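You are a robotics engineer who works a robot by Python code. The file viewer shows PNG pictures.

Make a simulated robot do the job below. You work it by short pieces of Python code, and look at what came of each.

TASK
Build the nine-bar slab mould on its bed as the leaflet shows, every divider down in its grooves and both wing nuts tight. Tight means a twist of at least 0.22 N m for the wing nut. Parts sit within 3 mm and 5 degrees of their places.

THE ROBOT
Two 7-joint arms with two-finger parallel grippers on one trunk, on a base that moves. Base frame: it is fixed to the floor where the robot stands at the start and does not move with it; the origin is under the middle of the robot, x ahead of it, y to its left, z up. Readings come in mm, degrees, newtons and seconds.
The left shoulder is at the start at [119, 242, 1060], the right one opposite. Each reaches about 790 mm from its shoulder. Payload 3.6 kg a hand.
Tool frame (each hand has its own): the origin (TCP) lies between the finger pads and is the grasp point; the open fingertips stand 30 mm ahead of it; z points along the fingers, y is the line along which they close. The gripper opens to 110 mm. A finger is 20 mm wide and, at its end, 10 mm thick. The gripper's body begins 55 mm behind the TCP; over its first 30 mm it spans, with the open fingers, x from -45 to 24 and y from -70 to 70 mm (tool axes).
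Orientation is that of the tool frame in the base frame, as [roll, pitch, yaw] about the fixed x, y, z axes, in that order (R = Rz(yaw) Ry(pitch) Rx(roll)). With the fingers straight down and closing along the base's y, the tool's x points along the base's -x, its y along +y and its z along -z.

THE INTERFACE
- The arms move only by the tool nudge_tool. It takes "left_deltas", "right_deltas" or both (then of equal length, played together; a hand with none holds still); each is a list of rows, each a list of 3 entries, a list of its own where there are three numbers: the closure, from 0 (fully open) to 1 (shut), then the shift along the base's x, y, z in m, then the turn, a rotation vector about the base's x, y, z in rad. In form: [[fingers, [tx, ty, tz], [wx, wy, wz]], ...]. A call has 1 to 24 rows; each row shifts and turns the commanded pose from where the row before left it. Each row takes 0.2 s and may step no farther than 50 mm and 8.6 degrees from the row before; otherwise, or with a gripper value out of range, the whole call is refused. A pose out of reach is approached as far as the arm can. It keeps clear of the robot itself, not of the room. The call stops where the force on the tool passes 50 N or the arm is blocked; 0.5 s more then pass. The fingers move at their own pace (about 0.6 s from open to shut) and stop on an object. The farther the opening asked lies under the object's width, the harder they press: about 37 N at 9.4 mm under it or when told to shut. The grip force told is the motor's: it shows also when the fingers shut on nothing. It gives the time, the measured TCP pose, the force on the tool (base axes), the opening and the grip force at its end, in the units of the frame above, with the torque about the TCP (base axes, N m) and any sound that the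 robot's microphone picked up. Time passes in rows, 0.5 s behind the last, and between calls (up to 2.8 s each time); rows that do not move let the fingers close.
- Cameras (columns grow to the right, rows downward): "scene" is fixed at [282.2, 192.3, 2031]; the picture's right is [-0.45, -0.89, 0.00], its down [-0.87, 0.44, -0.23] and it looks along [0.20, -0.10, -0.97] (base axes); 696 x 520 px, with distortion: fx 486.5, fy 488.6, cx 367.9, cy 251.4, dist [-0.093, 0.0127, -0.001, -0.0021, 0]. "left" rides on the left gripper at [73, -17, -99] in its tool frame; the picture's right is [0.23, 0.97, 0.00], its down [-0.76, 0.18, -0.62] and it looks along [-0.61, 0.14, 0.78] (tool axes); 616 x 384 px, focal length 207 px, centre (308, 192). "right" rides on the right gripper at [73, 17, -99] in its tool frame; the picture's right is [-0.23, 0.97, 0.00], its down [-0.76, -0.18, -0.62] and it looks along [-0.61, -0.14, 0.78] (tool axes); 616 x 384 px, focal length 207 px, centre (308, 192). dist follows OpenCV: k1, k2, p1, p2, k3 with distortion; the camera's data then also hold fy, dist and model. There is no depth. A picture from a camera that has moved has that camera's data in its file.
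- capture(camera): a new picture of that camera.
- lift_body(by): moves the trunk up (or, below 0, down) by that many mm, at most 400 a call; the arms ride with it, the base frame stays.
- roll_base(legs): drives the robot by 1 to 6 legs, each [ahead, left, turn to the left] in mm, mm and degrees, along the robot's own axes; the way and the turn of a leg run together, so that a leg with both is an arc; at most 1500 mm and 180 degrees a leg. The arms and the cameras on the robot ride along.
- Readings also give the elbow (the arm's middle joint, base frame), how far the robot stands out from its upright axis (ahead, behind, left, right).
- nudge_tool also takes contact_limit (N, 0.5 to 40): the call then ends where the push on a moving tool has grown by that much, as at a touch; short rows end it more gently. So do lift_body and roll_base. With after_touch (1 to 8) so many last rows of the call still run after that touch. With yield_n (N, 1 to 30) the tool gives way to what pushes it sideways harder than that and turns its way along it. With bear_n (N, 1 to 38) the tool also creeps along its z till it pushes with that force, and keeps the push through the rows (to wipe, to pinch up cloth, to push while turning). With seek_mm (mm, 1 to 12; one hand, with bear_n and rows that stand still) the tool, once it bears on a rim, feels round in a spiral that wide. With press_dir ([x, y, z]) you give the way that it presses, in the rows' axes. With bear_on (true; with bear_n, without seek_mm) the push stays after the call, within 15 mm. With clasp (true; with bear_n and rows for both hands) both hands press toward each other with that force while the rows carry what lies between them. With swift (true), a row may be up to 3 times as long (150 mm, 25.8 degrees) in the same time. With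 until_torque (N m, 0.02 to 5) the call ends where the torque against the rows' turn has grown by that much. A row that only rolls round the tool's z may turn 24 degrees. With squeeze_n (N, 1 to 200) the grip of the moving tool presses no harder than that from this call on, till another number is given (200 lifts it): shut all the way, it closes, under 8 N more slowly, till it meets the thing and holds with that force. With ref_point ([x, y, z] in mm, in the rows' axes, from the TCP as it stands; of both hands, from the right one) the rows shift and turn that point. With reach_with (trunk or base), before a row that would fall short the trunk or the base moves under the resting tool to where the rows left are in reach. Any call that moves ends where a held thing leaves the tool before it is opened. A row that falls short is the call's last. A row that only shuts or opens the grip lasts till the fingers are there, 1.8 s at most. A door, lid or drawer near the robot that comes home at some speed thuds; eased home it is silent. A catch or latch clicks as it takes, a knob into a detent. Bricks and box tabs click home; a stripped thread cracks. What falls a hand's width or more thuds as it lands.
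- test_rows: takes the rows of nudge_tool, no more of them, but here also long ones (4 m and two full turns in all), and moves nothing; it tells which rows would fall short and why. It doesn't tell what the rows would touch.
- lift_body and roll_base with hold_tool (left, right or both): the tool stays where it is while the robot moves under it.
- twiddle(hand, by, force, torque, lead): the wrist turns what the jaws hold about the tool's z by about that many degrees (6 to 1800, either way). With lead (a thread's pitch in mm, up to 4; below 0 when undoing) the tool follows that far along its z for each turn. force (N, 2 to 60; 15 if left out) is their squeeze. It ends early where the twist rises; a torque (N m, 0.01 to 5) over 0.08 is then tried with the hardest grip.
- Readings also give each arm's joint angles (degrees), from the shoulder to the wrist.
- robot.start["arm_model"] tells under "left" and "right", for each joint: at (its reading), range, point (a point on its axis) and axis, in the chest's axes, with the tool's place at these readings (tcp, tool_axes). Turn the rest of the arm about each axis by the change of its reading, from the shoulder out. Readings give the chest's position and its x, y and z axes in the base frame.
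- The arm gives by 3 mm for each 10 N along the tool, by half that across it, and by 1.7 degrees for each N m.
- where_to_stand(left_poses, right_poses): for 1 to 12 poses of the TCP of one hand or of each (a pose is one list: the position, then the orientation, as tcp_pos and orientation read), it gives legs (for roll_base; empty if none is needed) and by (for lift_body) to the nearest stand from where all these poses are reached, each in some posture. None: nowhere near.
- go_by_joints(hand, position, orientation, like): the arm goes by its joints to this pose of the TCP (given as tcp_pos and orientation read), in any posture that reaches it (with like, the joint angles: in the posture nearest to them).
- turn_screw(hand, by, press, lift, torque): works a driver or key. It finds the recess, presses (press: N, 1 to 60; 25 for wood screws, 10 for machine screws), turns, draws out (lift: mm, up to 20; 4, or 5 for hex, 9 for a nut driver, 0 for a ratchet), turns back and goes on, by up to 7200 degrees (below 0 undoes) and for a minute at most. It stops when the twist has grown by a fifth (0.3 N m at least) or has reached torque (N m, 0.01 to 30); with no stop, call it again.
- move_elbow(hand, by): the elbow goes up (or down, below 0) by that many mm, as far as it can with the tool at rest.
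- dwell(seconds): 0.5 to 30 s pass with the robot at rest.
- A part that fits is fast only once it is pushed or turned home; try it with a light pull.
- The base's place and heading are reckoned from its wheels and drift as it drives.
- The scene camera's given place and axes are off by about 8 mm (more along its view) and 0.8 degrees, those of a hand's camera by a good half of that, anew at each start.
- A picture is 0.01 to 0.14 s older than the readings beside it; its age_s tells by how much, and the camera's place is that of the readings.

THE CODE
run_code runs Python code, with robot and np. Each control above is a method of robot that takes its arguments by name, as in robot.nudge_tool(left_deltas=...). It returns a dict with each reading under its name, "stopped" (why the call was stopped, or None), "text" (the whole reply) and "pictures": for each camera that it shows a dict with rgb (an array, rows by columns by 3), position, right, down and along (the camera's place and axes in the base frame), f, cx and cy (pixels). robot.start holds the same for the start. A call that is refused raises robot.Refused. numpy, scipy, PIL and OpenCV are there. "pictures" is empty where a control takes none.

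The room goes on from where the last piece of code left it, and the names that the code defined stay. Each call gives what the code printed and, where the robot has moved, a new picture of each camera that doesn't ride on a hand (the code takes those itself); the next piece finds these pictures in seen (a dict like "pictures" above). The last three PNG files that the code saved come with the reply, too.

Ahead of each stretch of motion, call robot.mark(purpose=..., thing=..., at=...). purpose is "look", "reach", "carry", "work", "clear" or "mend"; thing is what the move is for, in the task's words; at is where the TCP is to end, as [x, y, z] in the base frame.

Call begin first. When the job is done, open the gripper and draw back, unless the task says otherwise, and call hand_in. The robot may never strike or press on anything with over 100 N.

Request:
begin()

```text
The code runs in /workdir/runs/start0.
clock: 0.0
left_tcp_pos: [401.3, 229.0, 1170.7]
left_orientation: [-179.9, 0.0, -179.8]
left_force: [-0.9, 0.0, -0.3]
left_torque: [0.0, 0.01, -0.03]
left_finger_gap: 109.8
left_grasp_force: 0.1
left_joint angles: [161.6, 47.2, -101.4, 104.5, -99.3, 139.9, -172.5]
left_elbow: [255.3, 452.2, 1248.6]
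right_tcp_pos: [330.8, -109.6, 1177.3]
right_orientation: [179.9, -0.1, -180.0]
right_force: [-0.5, -1.0, 0.7]
right_torque: [0.0, 0.02, -0.01]
right_finger_gap: 109.9
right_grasp_force: 0.1
right_joint angles: [148.8, 30.8, -74.5, 109.1, -93.1, 138.4, -140.7]
right_elbow: [320.5, -376.9, 1256.9]
trunk travel left (down, up): [-179.0, 584.0]
robot x, y, heading: [0.5, -2.5, 0.1]
stands out: [455.0, 270.0, 521.0, 444.0]
chest position: [100.8, -0.4, 1065.3]
chest axes: [[0.9608, 0.0, -0.2773], [0.0, 1.0, -0.0001], [0.2773, 0.0001, 0.9608]]
at 0 s; pictures: scene
```

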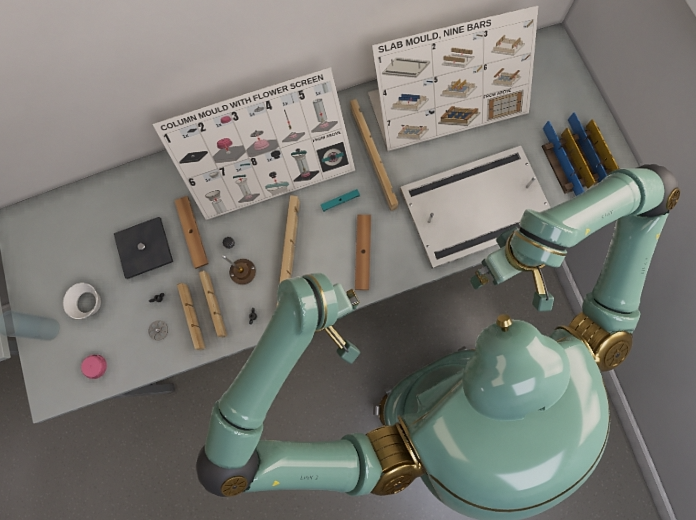

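```python
from PIL import Image
import cv2
print(robot.start.keys())
P={}
for c in ['scene','left','right']:
    r=robot.capture(camera=c)
    p=r['pictures'][c]; P[c]=p
    print(c,{k:v for k,v in p.items() if k!='rgb'})
    im=Image.fromarray(p['rgb']); im=im.resize((im.width*2,im.height*2),Image.LANCZOS); im.save(f'{c}.png')
print(robot.start['arm_model'])
```

```text
dict_keys(['stopped', 'text', 'clock', 'left_tcp_pos', 'left_orientation', 'left_force', 'left_torque', 'left_finger_gap', 'left_grasp_force', 'left_joint angles', 'left_elbow', 'right_tcp_pos', 'right_orientation', 'right_force', 'right_torque', 'right_finger_gap', 'right_grasp_force', 'right_joint angles', 'right_elbow', 'trunk travel left (down, up)', 'robot x, y, heading', 'stands out', 'chest position', 'chest axes', 'pictures', 'arm_model'])
scene {'position': array([ 282.2,  192.3, 2031. ]), 'right': array([-0.4503, -0.8929,  0.    ]), 'down': array([-0.8691,  0.4383, -0.2293]), 'along': array([ 0.2048, -0.1033, -0.9734]), 'f': 486.5, 'cx': 367.9, 'cy': 251.4, 'fy': 488.6, 'dist': array([-0.093 ,  0.0127, -0.001 , -0.0021,  0.    ]), 'model': 'radial', 'age_s': 0.049}
left {'position': array([ 329.7,  212.5, 1269.4]), 'right': array([-0.2299,  0.9732, -0.0028]), 'down': array([0.7611, 0.1816, 0.6226]), 'along': array([ 0.6065,  0.141 , -0.7824]), 'f': 206.9, 'cx': 308.0, 'cy': 192.0, 'age_s': 0.037}
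right {'position': array([ 257.4,  -92.3, 1277.7]), 'right': array([0.2265, 0.974 , 0.001 ]), 'down': array([ 0.7623, -0.1779,  0.6223]), 'along': array([ 0.6063, -0.1402, -0.7828]), 'f': 206.9, 'cx': 308.0, 'cy': 192.0, 'age_s': 0.023}
{'left': {'at': [161.64, 47.22, -101.45, 104.55, -99.28, 139.9, -172.46], 'range': [[-66.0, 170.0], [-23.0, 147.0], [-147.0, 147.0], [2.0, 144.0], [-164.0, 164.0], [-164.0, 164.0], [-172.0, 172.0]], 'point': [[19.3, 173.6, 0.1], [19.3, 241.7, 0.2], [39.3, 310.4, 60.5], [98.0, 451.2, 219.4], [139.1, 390.7, 282.6], [207.2, 228.4, 368.5], [222.5, 228.3, 315.6]], 'axis': [[0.0, -1.0, -0.0001], [-0.9493, 0.0, 0.3144], [-0.2135, -0.734, -0.6447], [0.8846, 0.1348, -0.4465], [-0.3477, 0.8287, -0.4387], [-0.0319, 0.8599, 0.5095], [-0.2771, 0.0021, 0.9608]], 'slides': [False, False, False, False, False, False, False], 'tcp': [259.9, 228.0, 185.9], 'tool_axes': [[-0.9608, -0.0036, -0.2771], [-0.0029, 1.0, -0.0031], [0.2771, -0.0021, -0.9608]]}, 'right': {'at': [148.78, 30.82, -74.49, 109.13, -93.12, 138.45, -140.72], 'range': [[-66.0, 170.0], [-23.0, 147.0], [-147.0, 147.0], [2.0, 144.0], [-164.0, 164.0], [-164.0, 164.0], [-172.0, 172.0]], 'point': [[19.3, -173.7, 0.1], [19.3, -241.8, 0.1], [61.0, -289.7, 68.9], [158.9, -377.5, 245.7], [160.3, -296.2, 297.9], [136.7, -110.2, 354.6], [152.0, -110.2, 301.7]], 'axis': [[0.0, -1.0, -0.0001], [0.8555, 0.0, -0.5178], [0.4447, -0.5123, 0.7347], [-0.8953, -0.2296, 0.3818], [-0.1203, 0.9497, 0.2891], [-0.3888, 0.6699, -0.6324], [0.2768, 0.0002, -0.9609]], 'slides': [False, False, False, False, False, False, False], 'tcp': [189.3, -110.2, 172.0], 'tool_axes': [[-0.9609, -0.0007, -0.2769], [-0.0007, 1.0, 0.0], [0.2768, 0.0002, -0.9609]]}}
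at 0 s; pictures: scene.png, left.png, right.png
```

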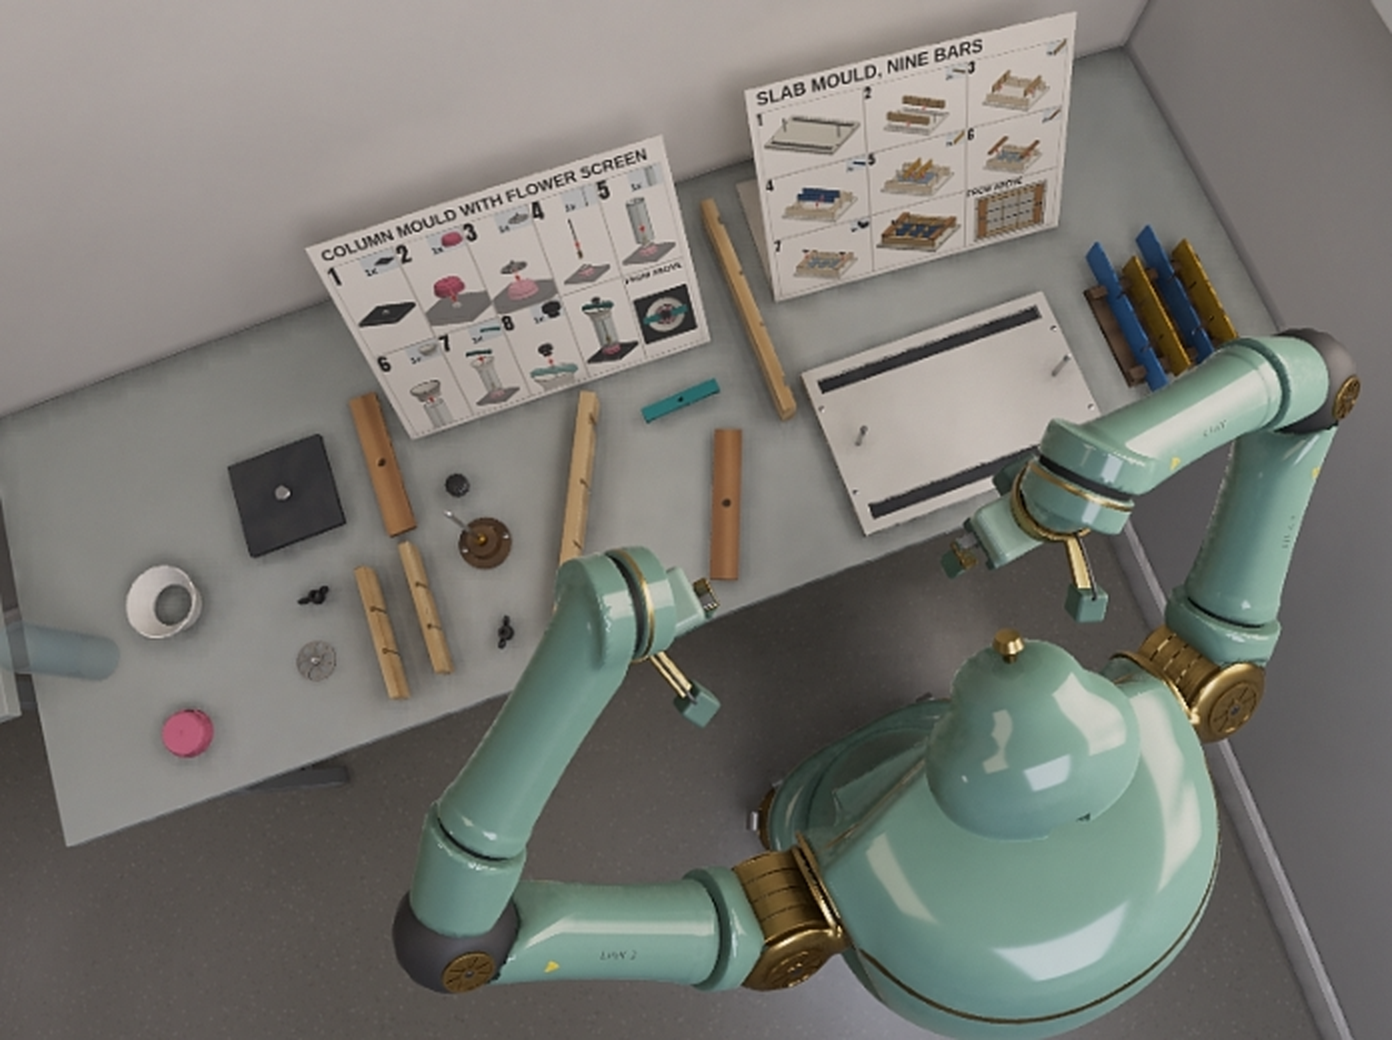

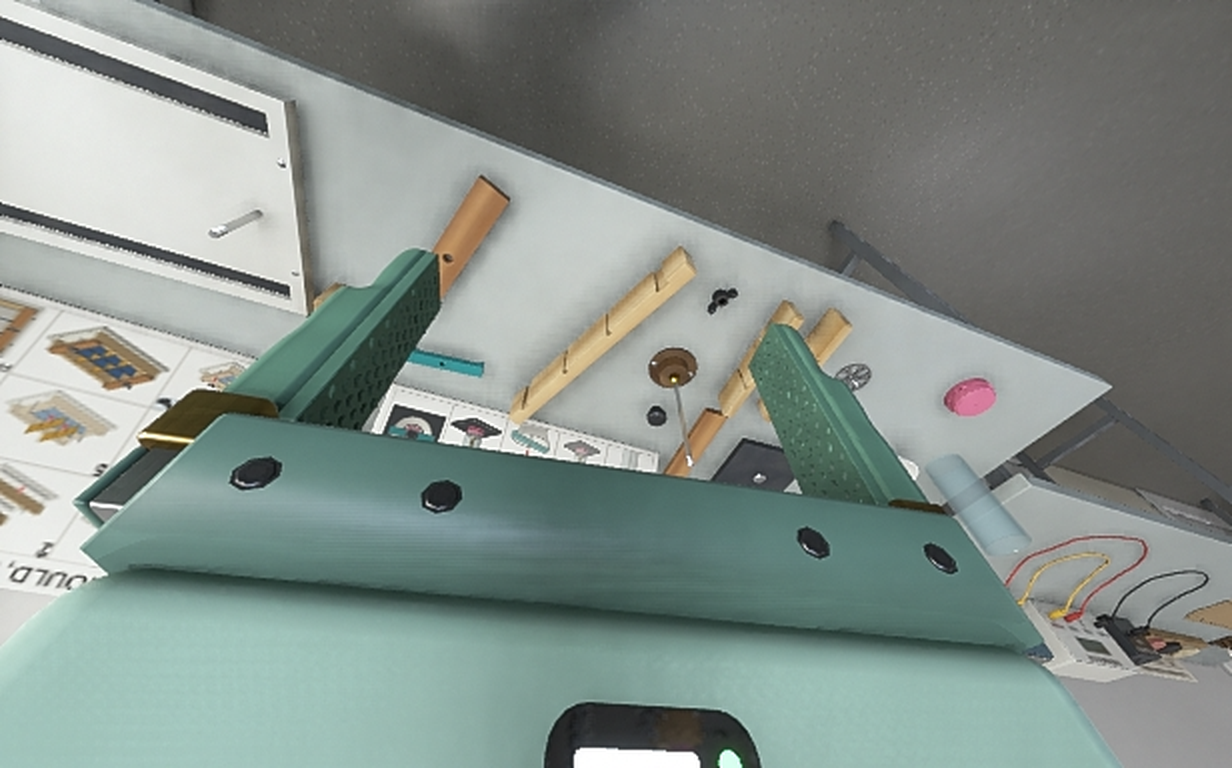

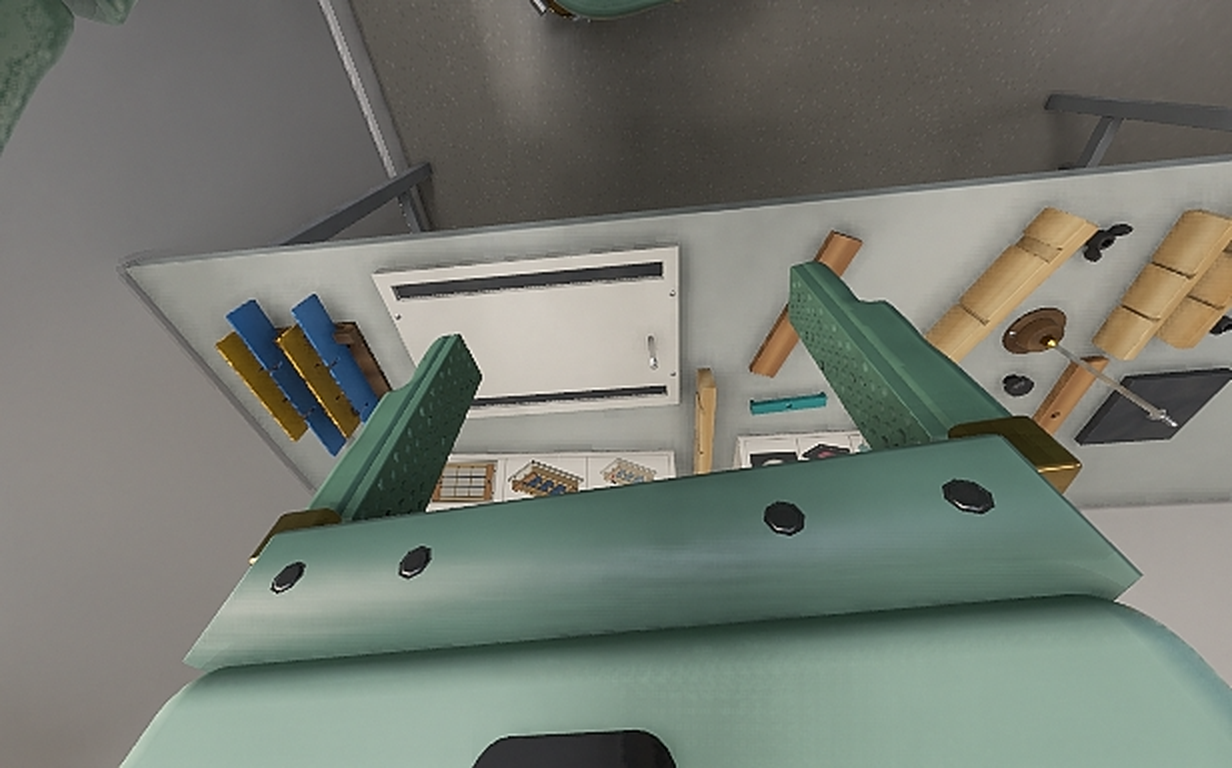

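```python
def crop(rgb,box,s,name,interp=Image.LANCZOS):
    im=Image.fromarray(rgb).crop(box); im=im.resize((int(im.width*s),int(im.height*s)),interp); im.save(name); return im
S=[robot.capture(camera='scene')['pictures']['scene']['rgb'].astype(float) for i in range(8)]
print(np.std(np.array(S),axis=0).mean())
S0=np.mean(S,axis=0).round().astype(np.uint8)
crop(S0,(365,0,545,155),8,'a.png')
crop(S0,(390,100,640,280),6,'b.png')
crop(S0,(130,170,390,360),6,'c.png')
```

```text
0.6906143074147905
at 0 s; pictures: a.png, b.png, c.png
```

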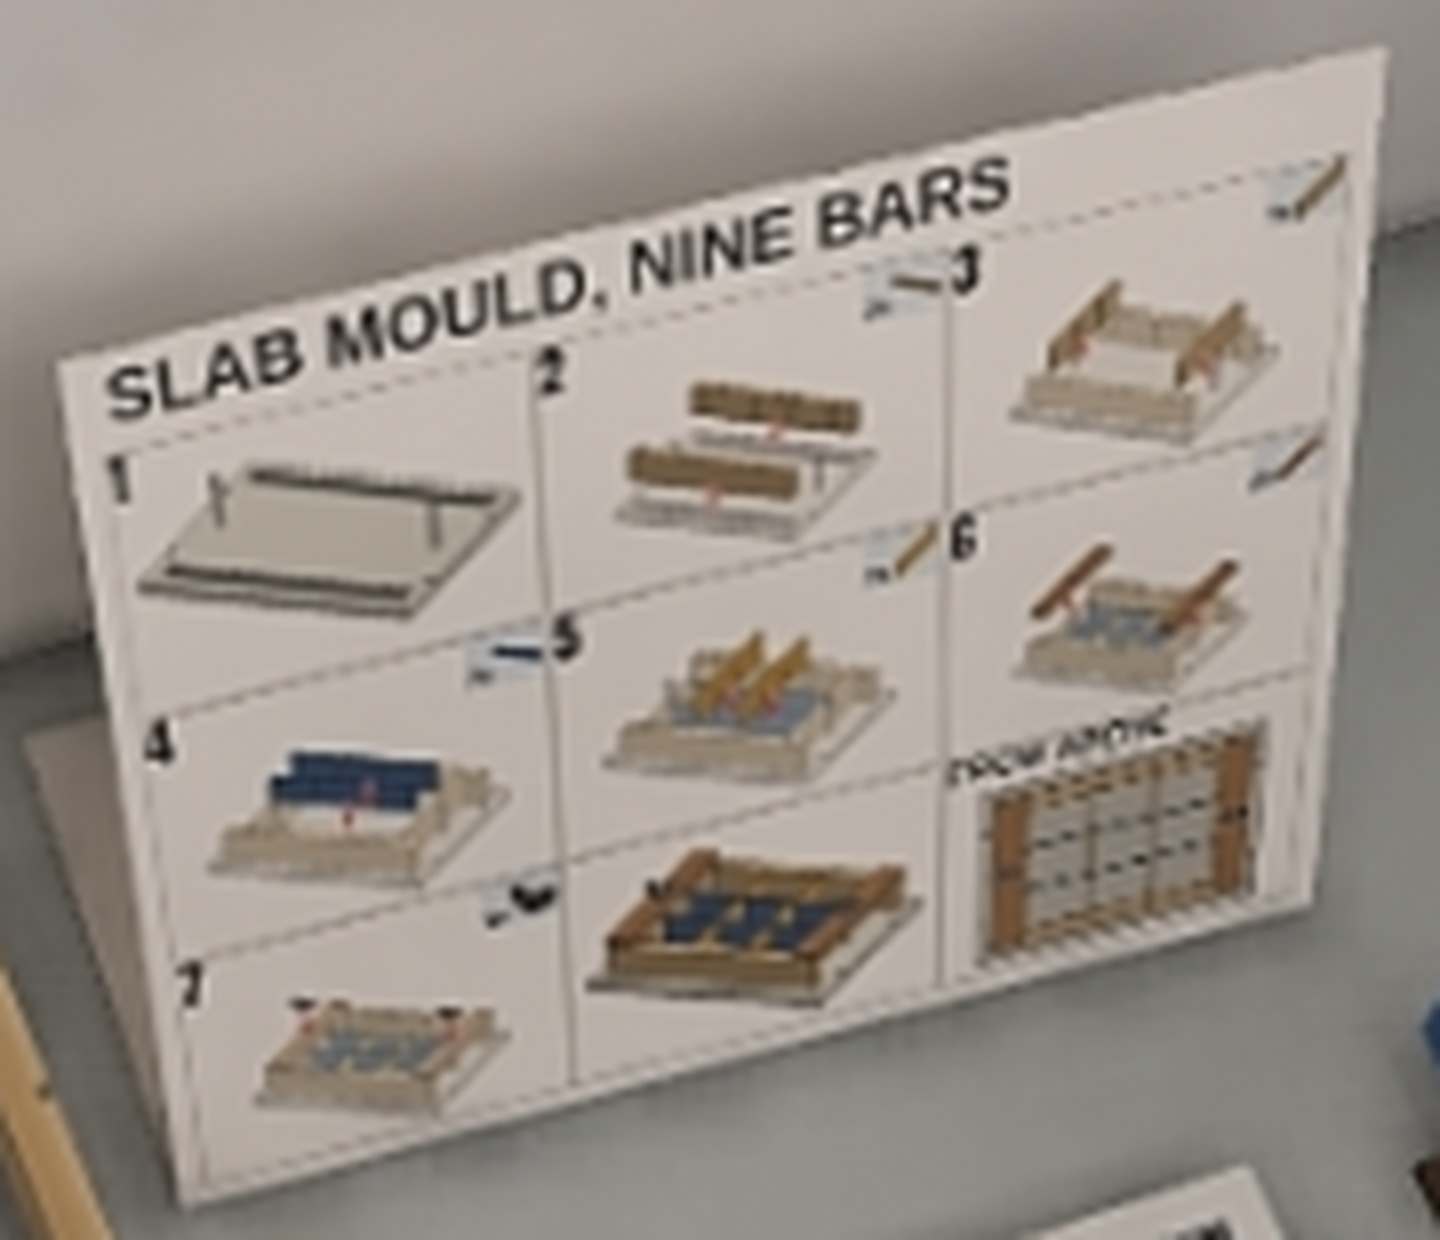

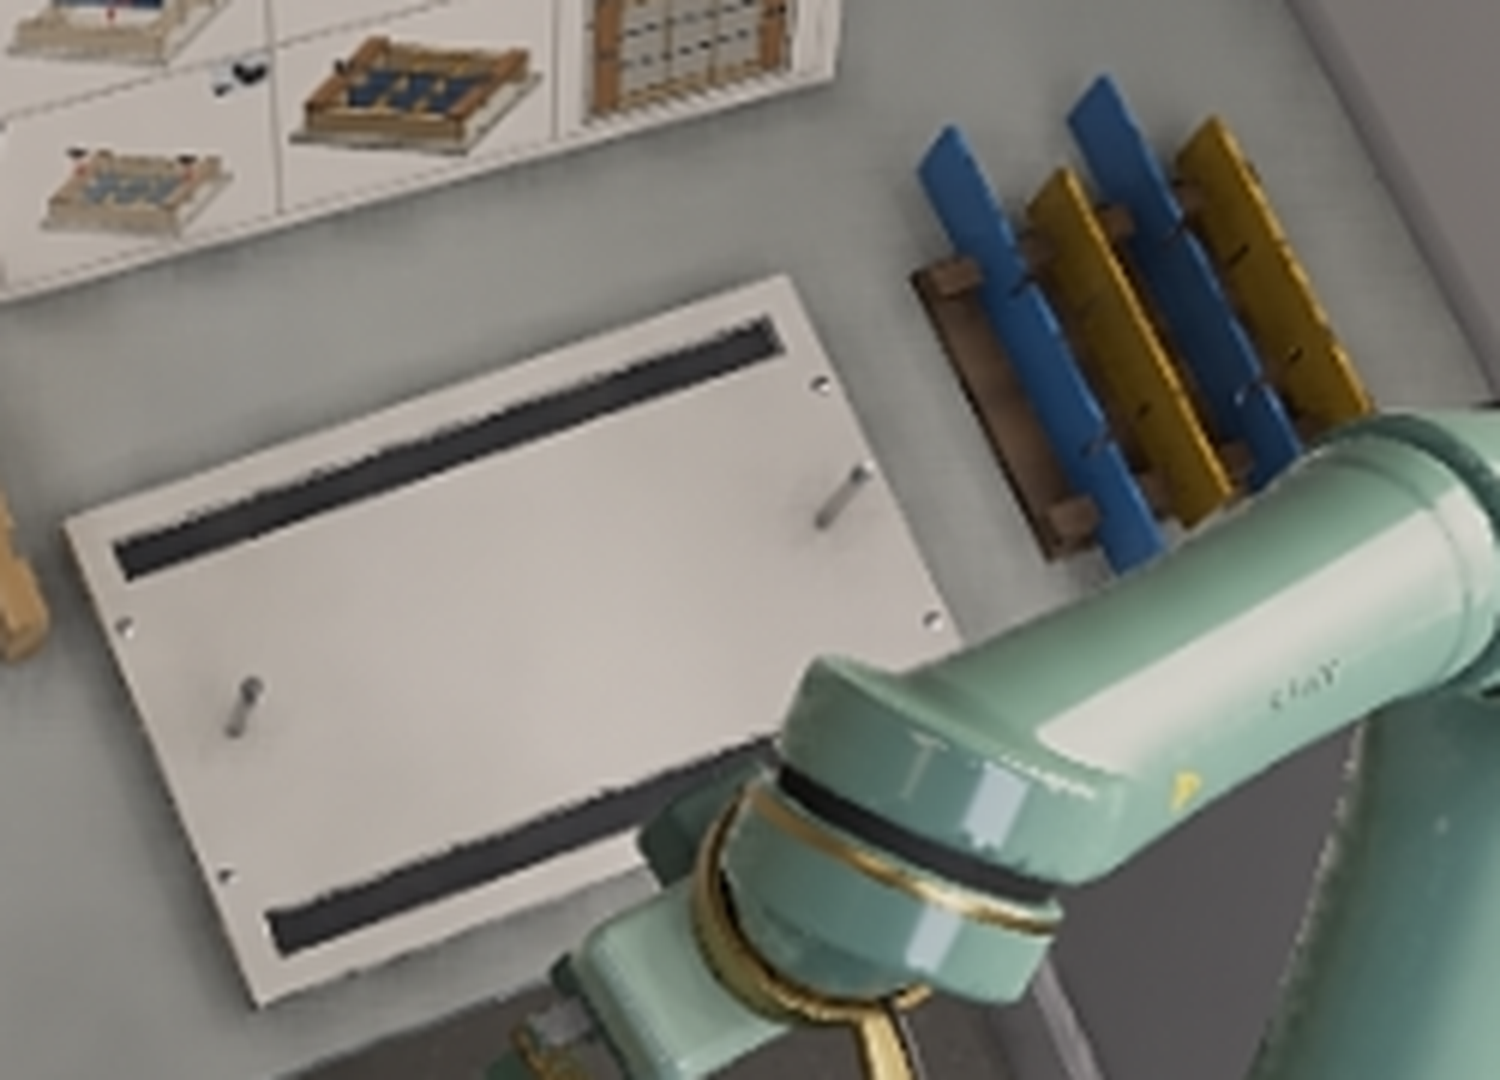

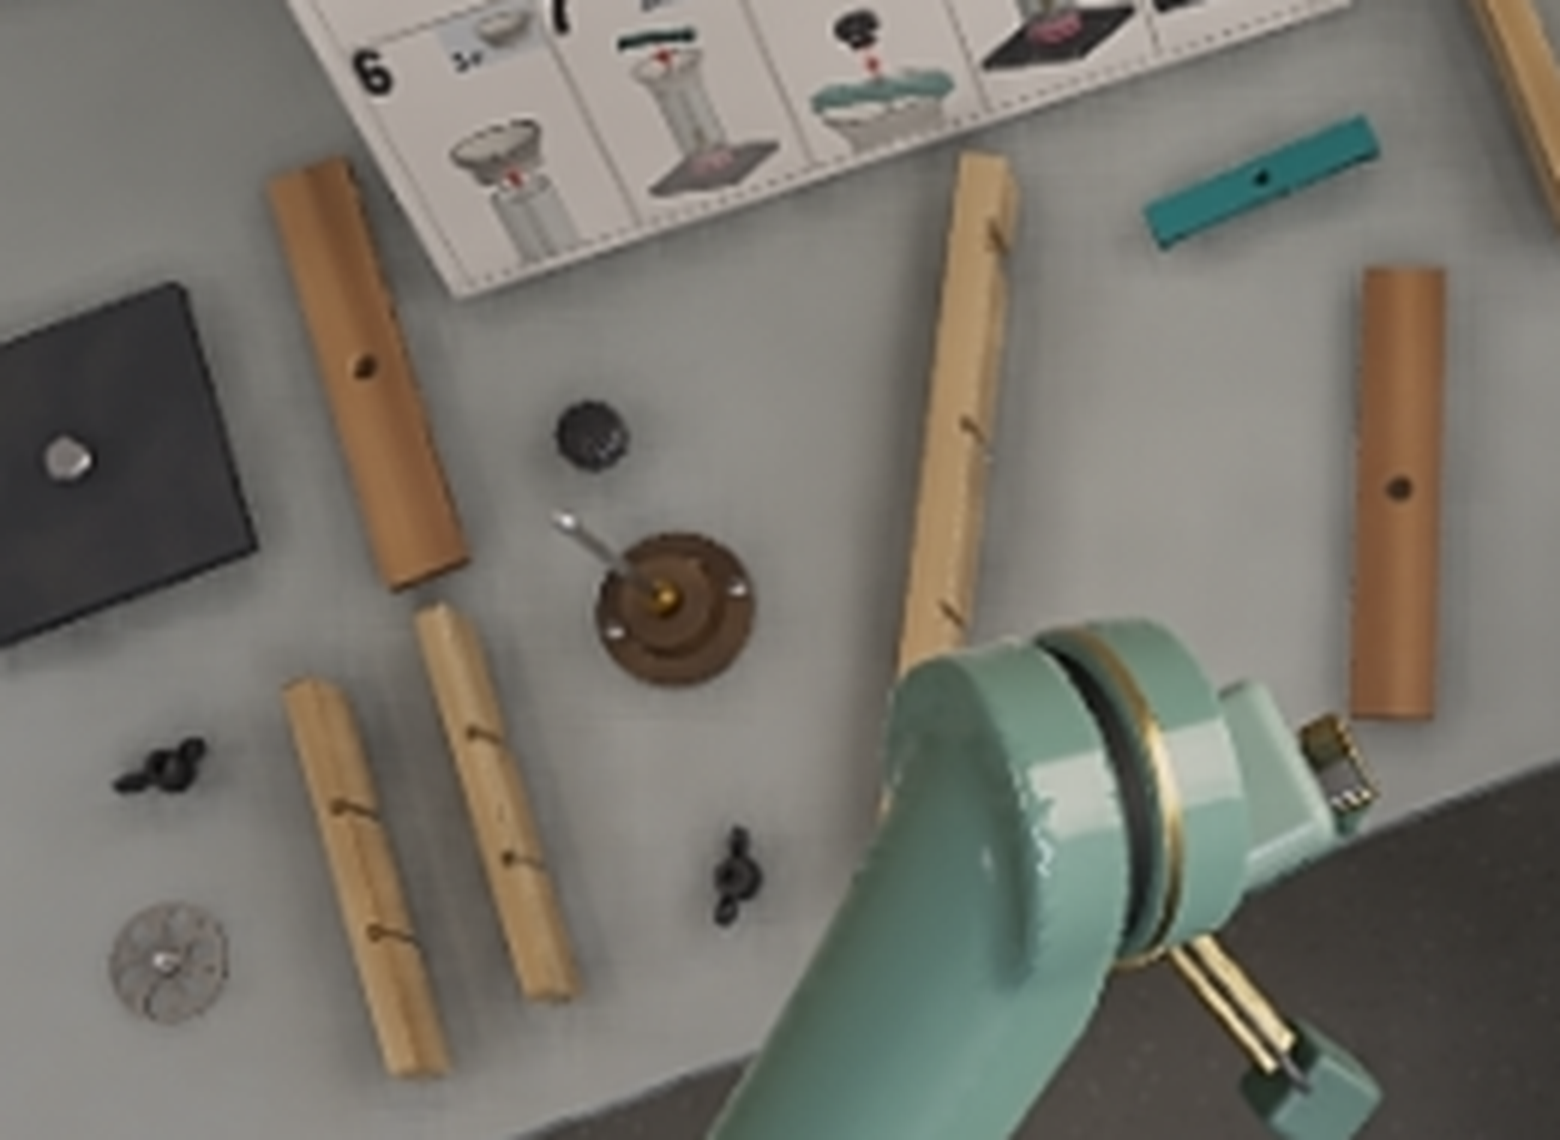

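```python
def cap(c,n=4):
    ps=[robot.capture(camera=c)['pictures'][c] for i in range(n)]
    p=dict(ps[-1]); p['rgb']=np.mean([q['rgb'].astype(float) for q in ps],axis=0).round().astype(np.uint8)
    return p
L0=cap('left'); R0=cap('right'); SC0=dict(P['scene']); SC0['rgb']=S0
crop(L0['rgb'],(190,70,450,250),6,'a.png')
crop(R0['rgb'],(90,100,370,260),5.5,'b.png')
crop(R0['rgb'],(340,80,616,260),5.5,'c.png')
```

```text
at 0 s; pictures: a.png, b.png, c.png
```

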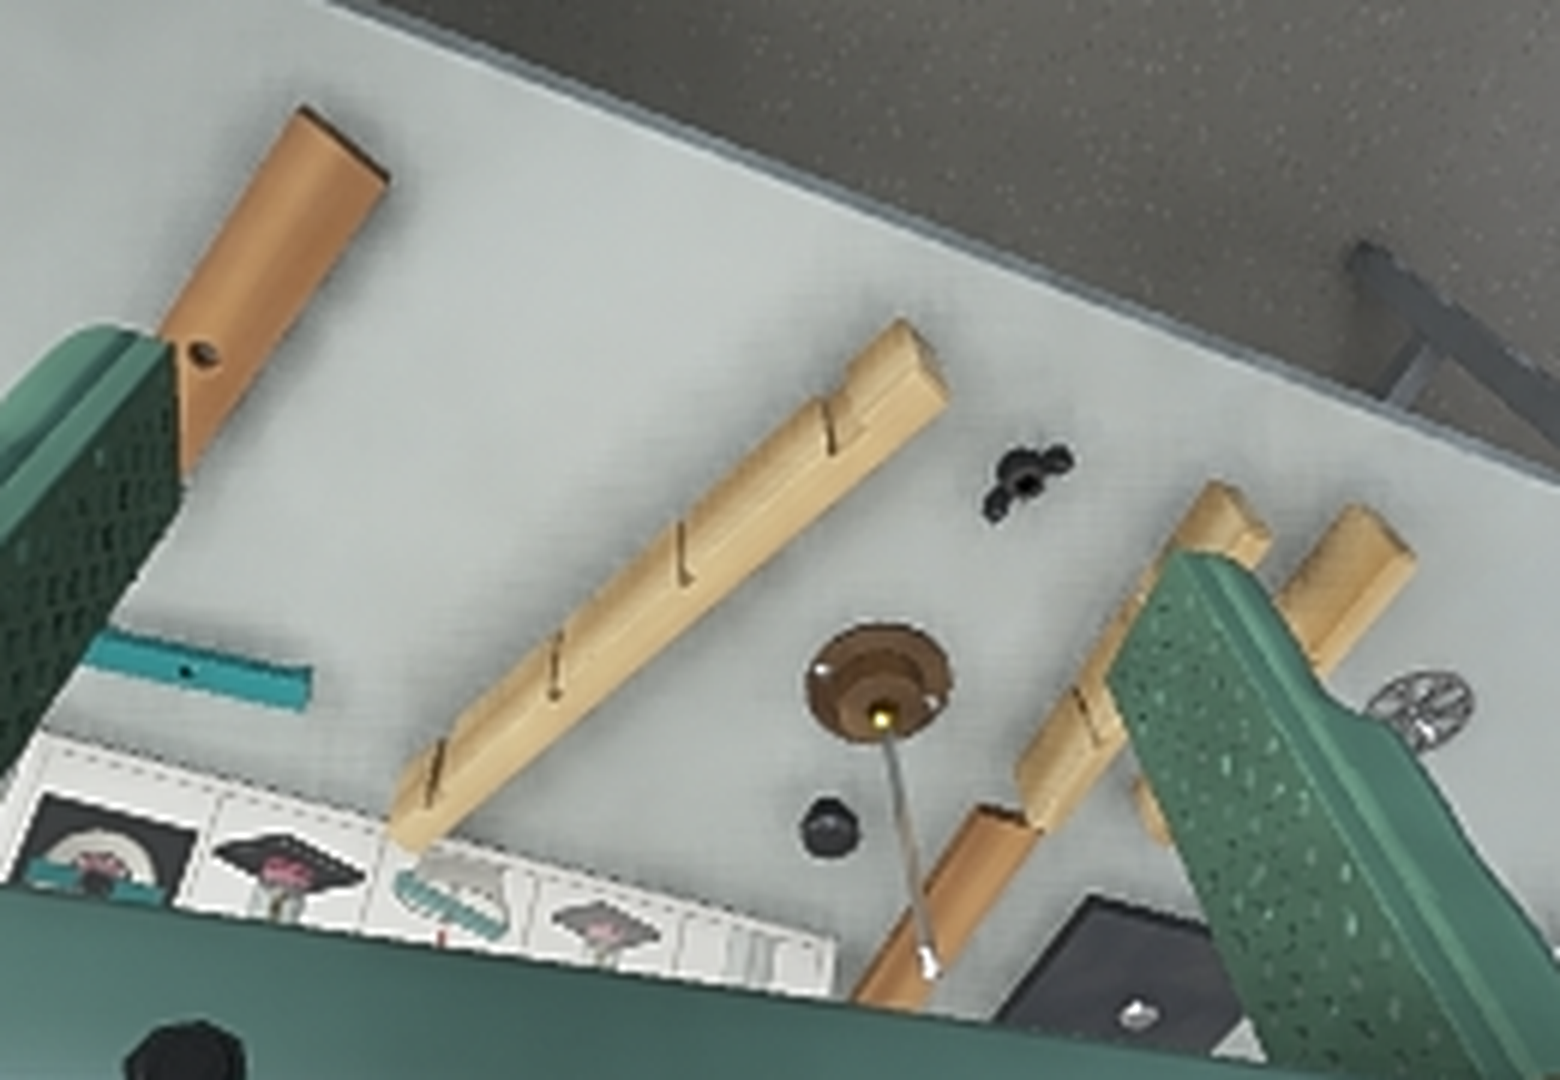

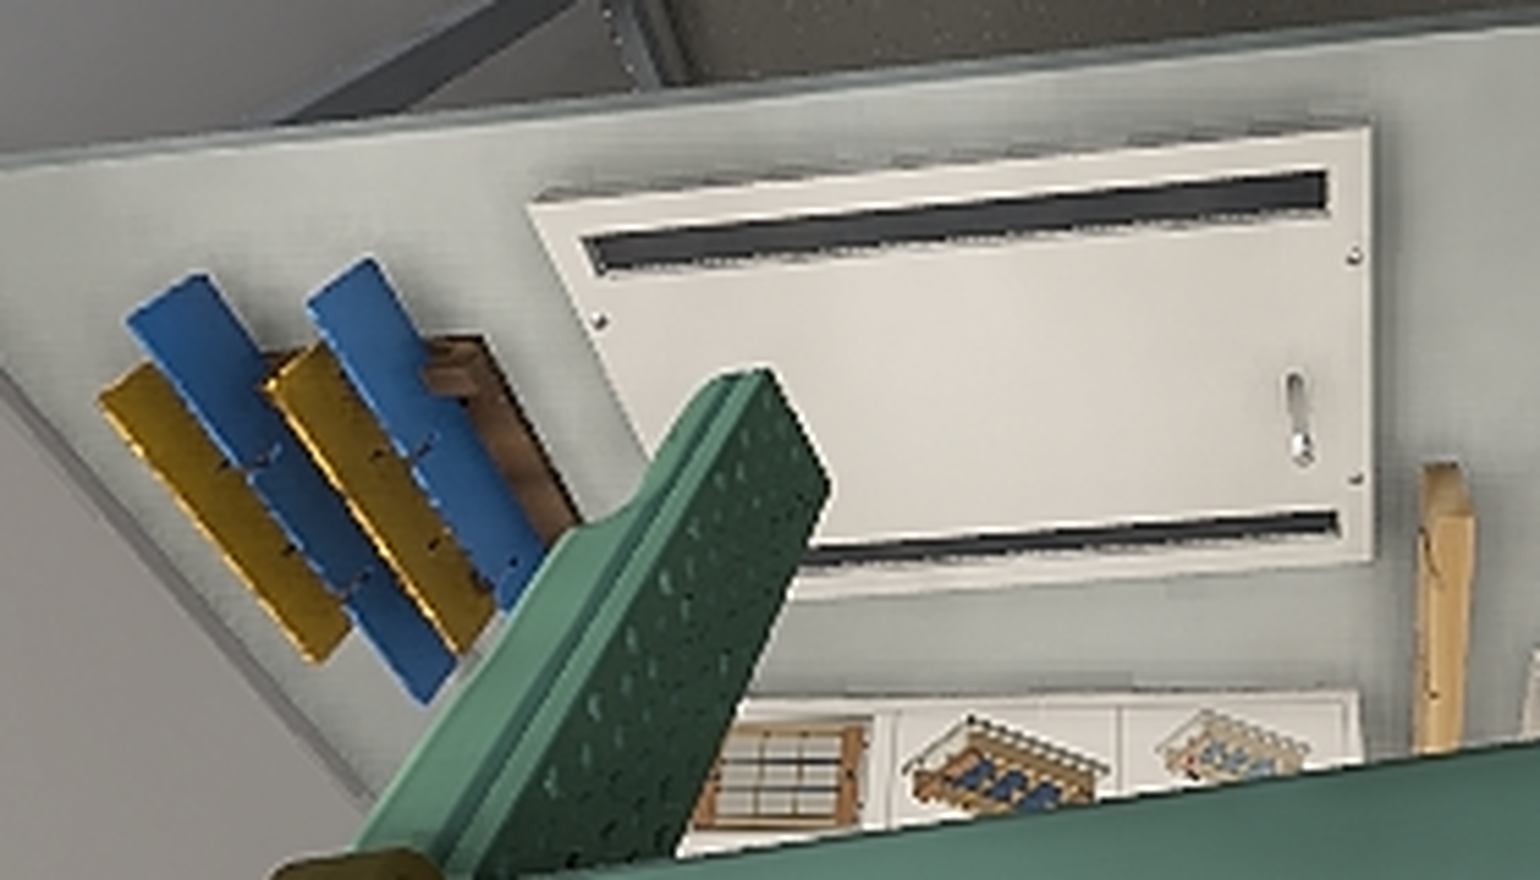

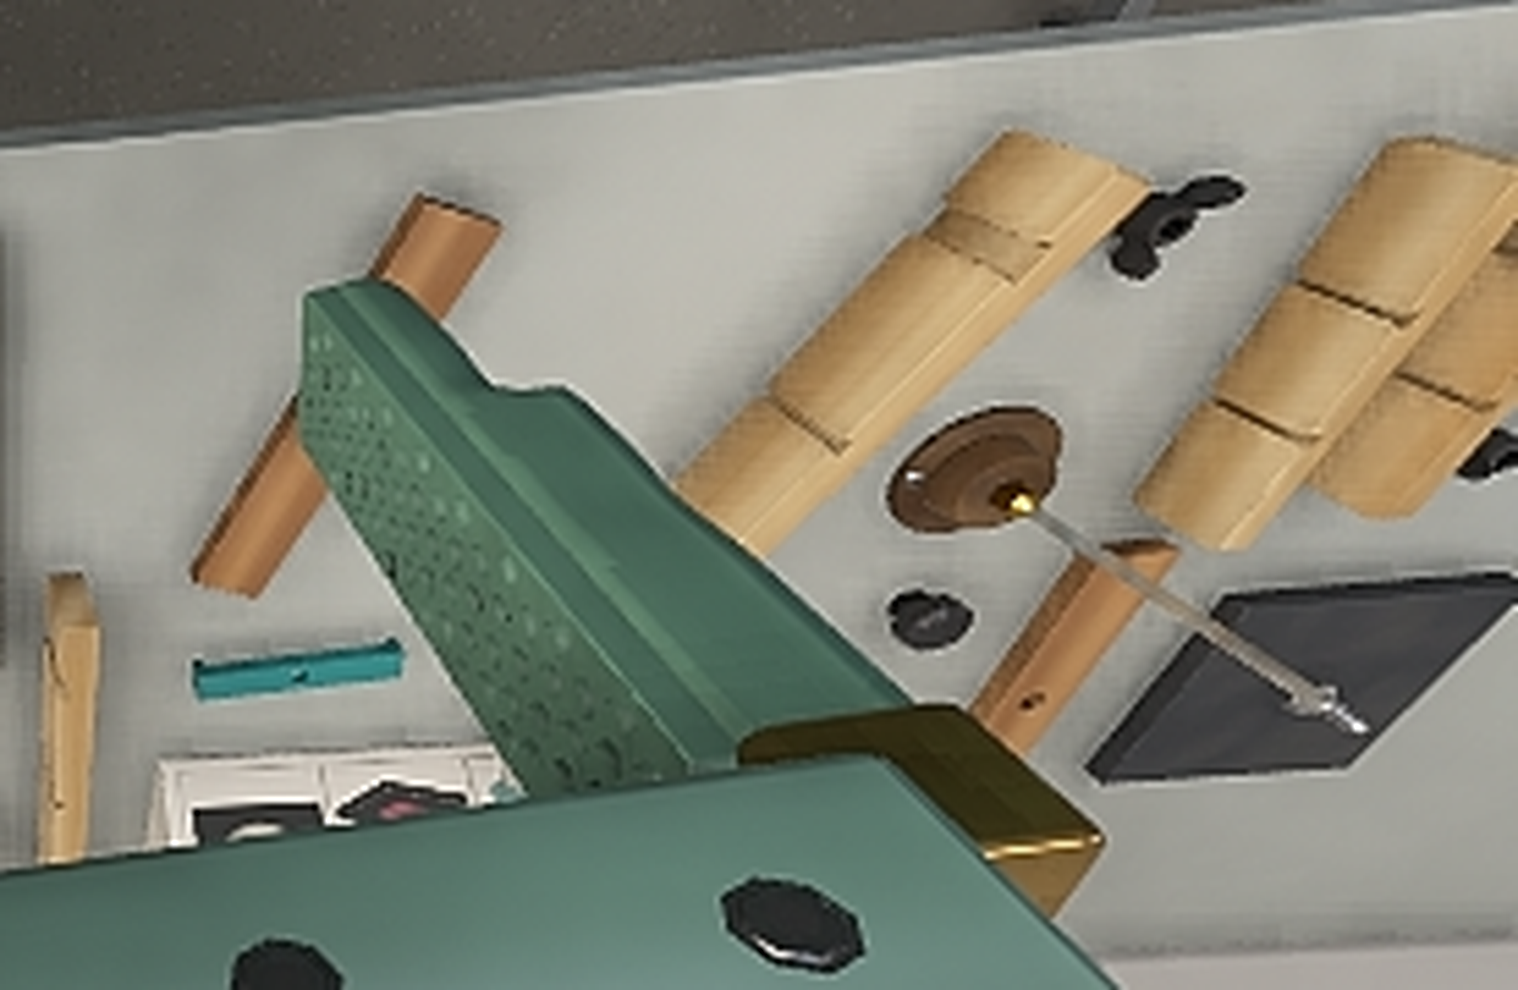

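```python
from scipy.spatial.transform import Rotation as Rot
np.set_printoptions(precision=1,suppress=True,linewidth=160)
def camR(p):
    M=np.array([p['right'],p['down'],p['along']],float).T
    U,_,Vt=np.linalg.svd(M); return U@Vt
def ray(p,uv):
    u,v=uv
    if 'dist' in p and p['dist'] is not None:
        K=np.array([[p['f'],0,p['cx']],[0,p['fy'],p['cy']],[0,0,1.]])
        x,y=cv2.undistortPointsIter(np.array([[[u,v]]],float),K,np.array(p['dist']),None,None,(3,50,1e-9))[0,0]
    else: x,y=(u-p['cx'])/p['f'],(v-p['cy'])/p['f']
    d=camR(p)@np.array([x,y,1.]); return np.array(p['position'],float),d/np.linalg.norm(d)
def onz(p,uv,z):
    o,d=ray(p,uv); return o+d*(z-o[2])/d[2]
def proj(p,X):
    X=np.atleast_2d(np.array(X,float)); c=(X-p['position'])@camR(p)
    x=c[:,0]/c[:,2]; y=c[:,1]/c[:,2]
    if 'dist' in p and p['dist'] is not None:
        k1,k2,p1,p2,k3=p['dist']; r2=x*x+y*y; g=1+k1*r2+k2*r2**2+k3*r2**3
        x,y=x*g+2*p1*x*y+p2*(r2+2*x*x), y*g+p1*(r2+2*y*y)+2*p2*x*y
    return np.stack([p['f']*x+p['cx'],p.get('fy',p['f'])*y+p['cy']],1)
def tri(*obs):
    A=np.zeros((3,3));b=np.zeros(3)
    for p,uv in obs:
        o,d=ray(p,uv); M=np.eye(3)-np.outer(d,d); A+=M; b+=M@o
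    X=np.linalg.solve(A,b)
    res=[np.linalg.norm((np.eye(3)-np.outer(d,d))@(X-o)) for o,d in [ray(p,uv) for p,uv in obs]]
    return X,np.array(res)
def C(x0,y0,s): return lambda u,v:(x0+u/s,y0+v/s)
sb=C(390,100,6); sc=C(130,170,6); la=C(190,70,6); rb=C(90,100,5.5); rc=C(340,80,5.5); h=C(0,0,2)
print('screw NL',tri((SC0,sb(226,877)),(R0,rb(1355,257)),(L0,h(281,162))))
print('screw NL hands',tri((R0,rb(1355,257)),(L0,h(281,162))))
print('screw FL',tri((SC0,sb(125,628)),(R0,rb(1357,479)),(L0,h(295,273))))
print('screw FL hands',tri((R0,rb(1357,479)),(L0,h(295,273))))
print('stud base',tri((SC0,sb(233,732)),(R0,rb(1296,380)),(L0,h(258,215))))
print('stud top',tri((SC0,sb(252,685)),(R0,rb(1302,452)),(L0,h(215,233))))
print('screw NR',tri((SC0,sb(933,621)),(R0,rb(600,321))))
print('teal hole',tri((SC0,sc(1262,178)),(R0,rc(298,677)),(L0,la(186,671))))
print('brass',tri((SC0,sc(665,597)),(R0,rc(1020,502)),(L0,la(882,718))))
print('knob',tri((SC0,sc(590,435)),(R0,rc(932,620)),(L0,la(830,830))))
print('bar hole',tri((SC0,sc(1400,488)),(L0,la(204,354))))
print('bar2 hole',tri((SC0,sc(366,367)),(R0,rc(1032,701))))
print('nut',tri((SC0,sc(736,876)),(R0,rc(1178,228)),(L0,la(1027,484))))
print('long wall groove',tri((SC0,sc(945,606)),(R0,rc(843,447)),(L0,la(686,580))))
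```

```text
screw NL (array([478.6, -75.6, 840. ]), array([1.9, 2.9, 1.2]))
screw NL hands (array([480.4, -76.5, 838.2]), array([1.9, 1.9]))
screw FL (array([595.1, -90.4, 838.5]), array([2.3, 3.7, 1.4]))
screw FL hands (array([598.2, -92.3, 835.6]), array([2.2, 2.2]))
stud base (array([ 533.5, -109.3,  840.8]), array([2.8, 2.5, 1.3]))
stud top (array([ 535.1, -111.6,  894.1]), array([1.4, 1.6, 0.5]))
screw NR (array([ 439.8, -409.1,  831.3]), array([1.9, 1.9]))
teal hole (array([691.8,  62.9, 832. ]), array([4.7, 6.2, 2.7]))
brass (array([636.1, 363.5, 849.6]), array([7.5, 8.8, 5.9]))
knob (array([719.4, 366.9, 832.8]), array([7.5, 8.5, 6.2]))
bar hole (array([538.1,  75.4, 837.9]), array([0.6, 0.6]))
bar2 hole (array([794.8, 443.6, 833.2]), array([9., 9.]))
nut (array([521.4, 386.1, 836.7]), array([8. , 8.4, 4.8]))
long wall groove (array([573.9, 261.5, 870.5]), array([5.2, 6.7, 3.7]))
at 0 s; pictures: none, as the robot has not moved
```

```python
from PIL import ImageDraw
def ortho(p,xr,yr,z,s,name=None,grid=50,rot=0,org=(0,0)):
    # picture: up = +x, left = +y (of a frame at org turned by rot deg)
    W=int((yr[1]-yr[0])*s); H=int((xr[1]-xr[0])*s)
    jj,ii=np.meshgrid(np.arange(W)+.5,np.arange(H)+.5)
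    a=xr[1]-ii/s; b=yr[1]-jj/s
    c,sn=np.cos(np.radians(rot)),np.sin(np.radians(rot))
    X=np.stack([org[0]+c*a-sn*b,org[1]+sn*a+c*b,np.full_like(a,z)],-1).reshape(-1,3)
    uv=proj(p,X).reshape(H,W,2)-0.5
    behind=(((X-p['position'])@camR(p))[:,2]<1).reshape(H,W)
    uv[behind]=-10
    im=cv2.remap(p['rgb'],uv[...,0].astype(np.float32),uv[...,1].astype(np.float32),cv2.INTER_CUBIC)
    im=Image.fromarray(im); d=ImageDraw.Draw(im,'RGBA')
    if grid:
        for x in np.arange(np.ceil(xr[0]/grid)*grid,xr[1],grid):
            i=(xr[1]-x)*s; d.line([(0,i),(W,i)],fill=(255,0,0,60)); d.text((2,i+1),f'{x:.0f}',fill=(255,0,0,255))
        for y in np.arange(np.ceil(yr[0]/grid)*grid,yr[1],grid):
            j=(yr[1]-y)*s; d.line([(j,0),(j,H)],fill=(255,0,0,60)); d.text((j+2,2),f'{y:.0f}',fill=(255,0,0,255))
    if name: im.save(name)
    return im
ortho(SC0,(300,1050),(-750,750),825,1.1,'a.png')
ortho(R0,(300,1050),(-750,750),825,1.1,'b.png')
ortho(L0,(300,1050),(-750,750),825,1.1,'c.png')
```

```text
at 0 s; pictures: a.png, b.png, c.png
```

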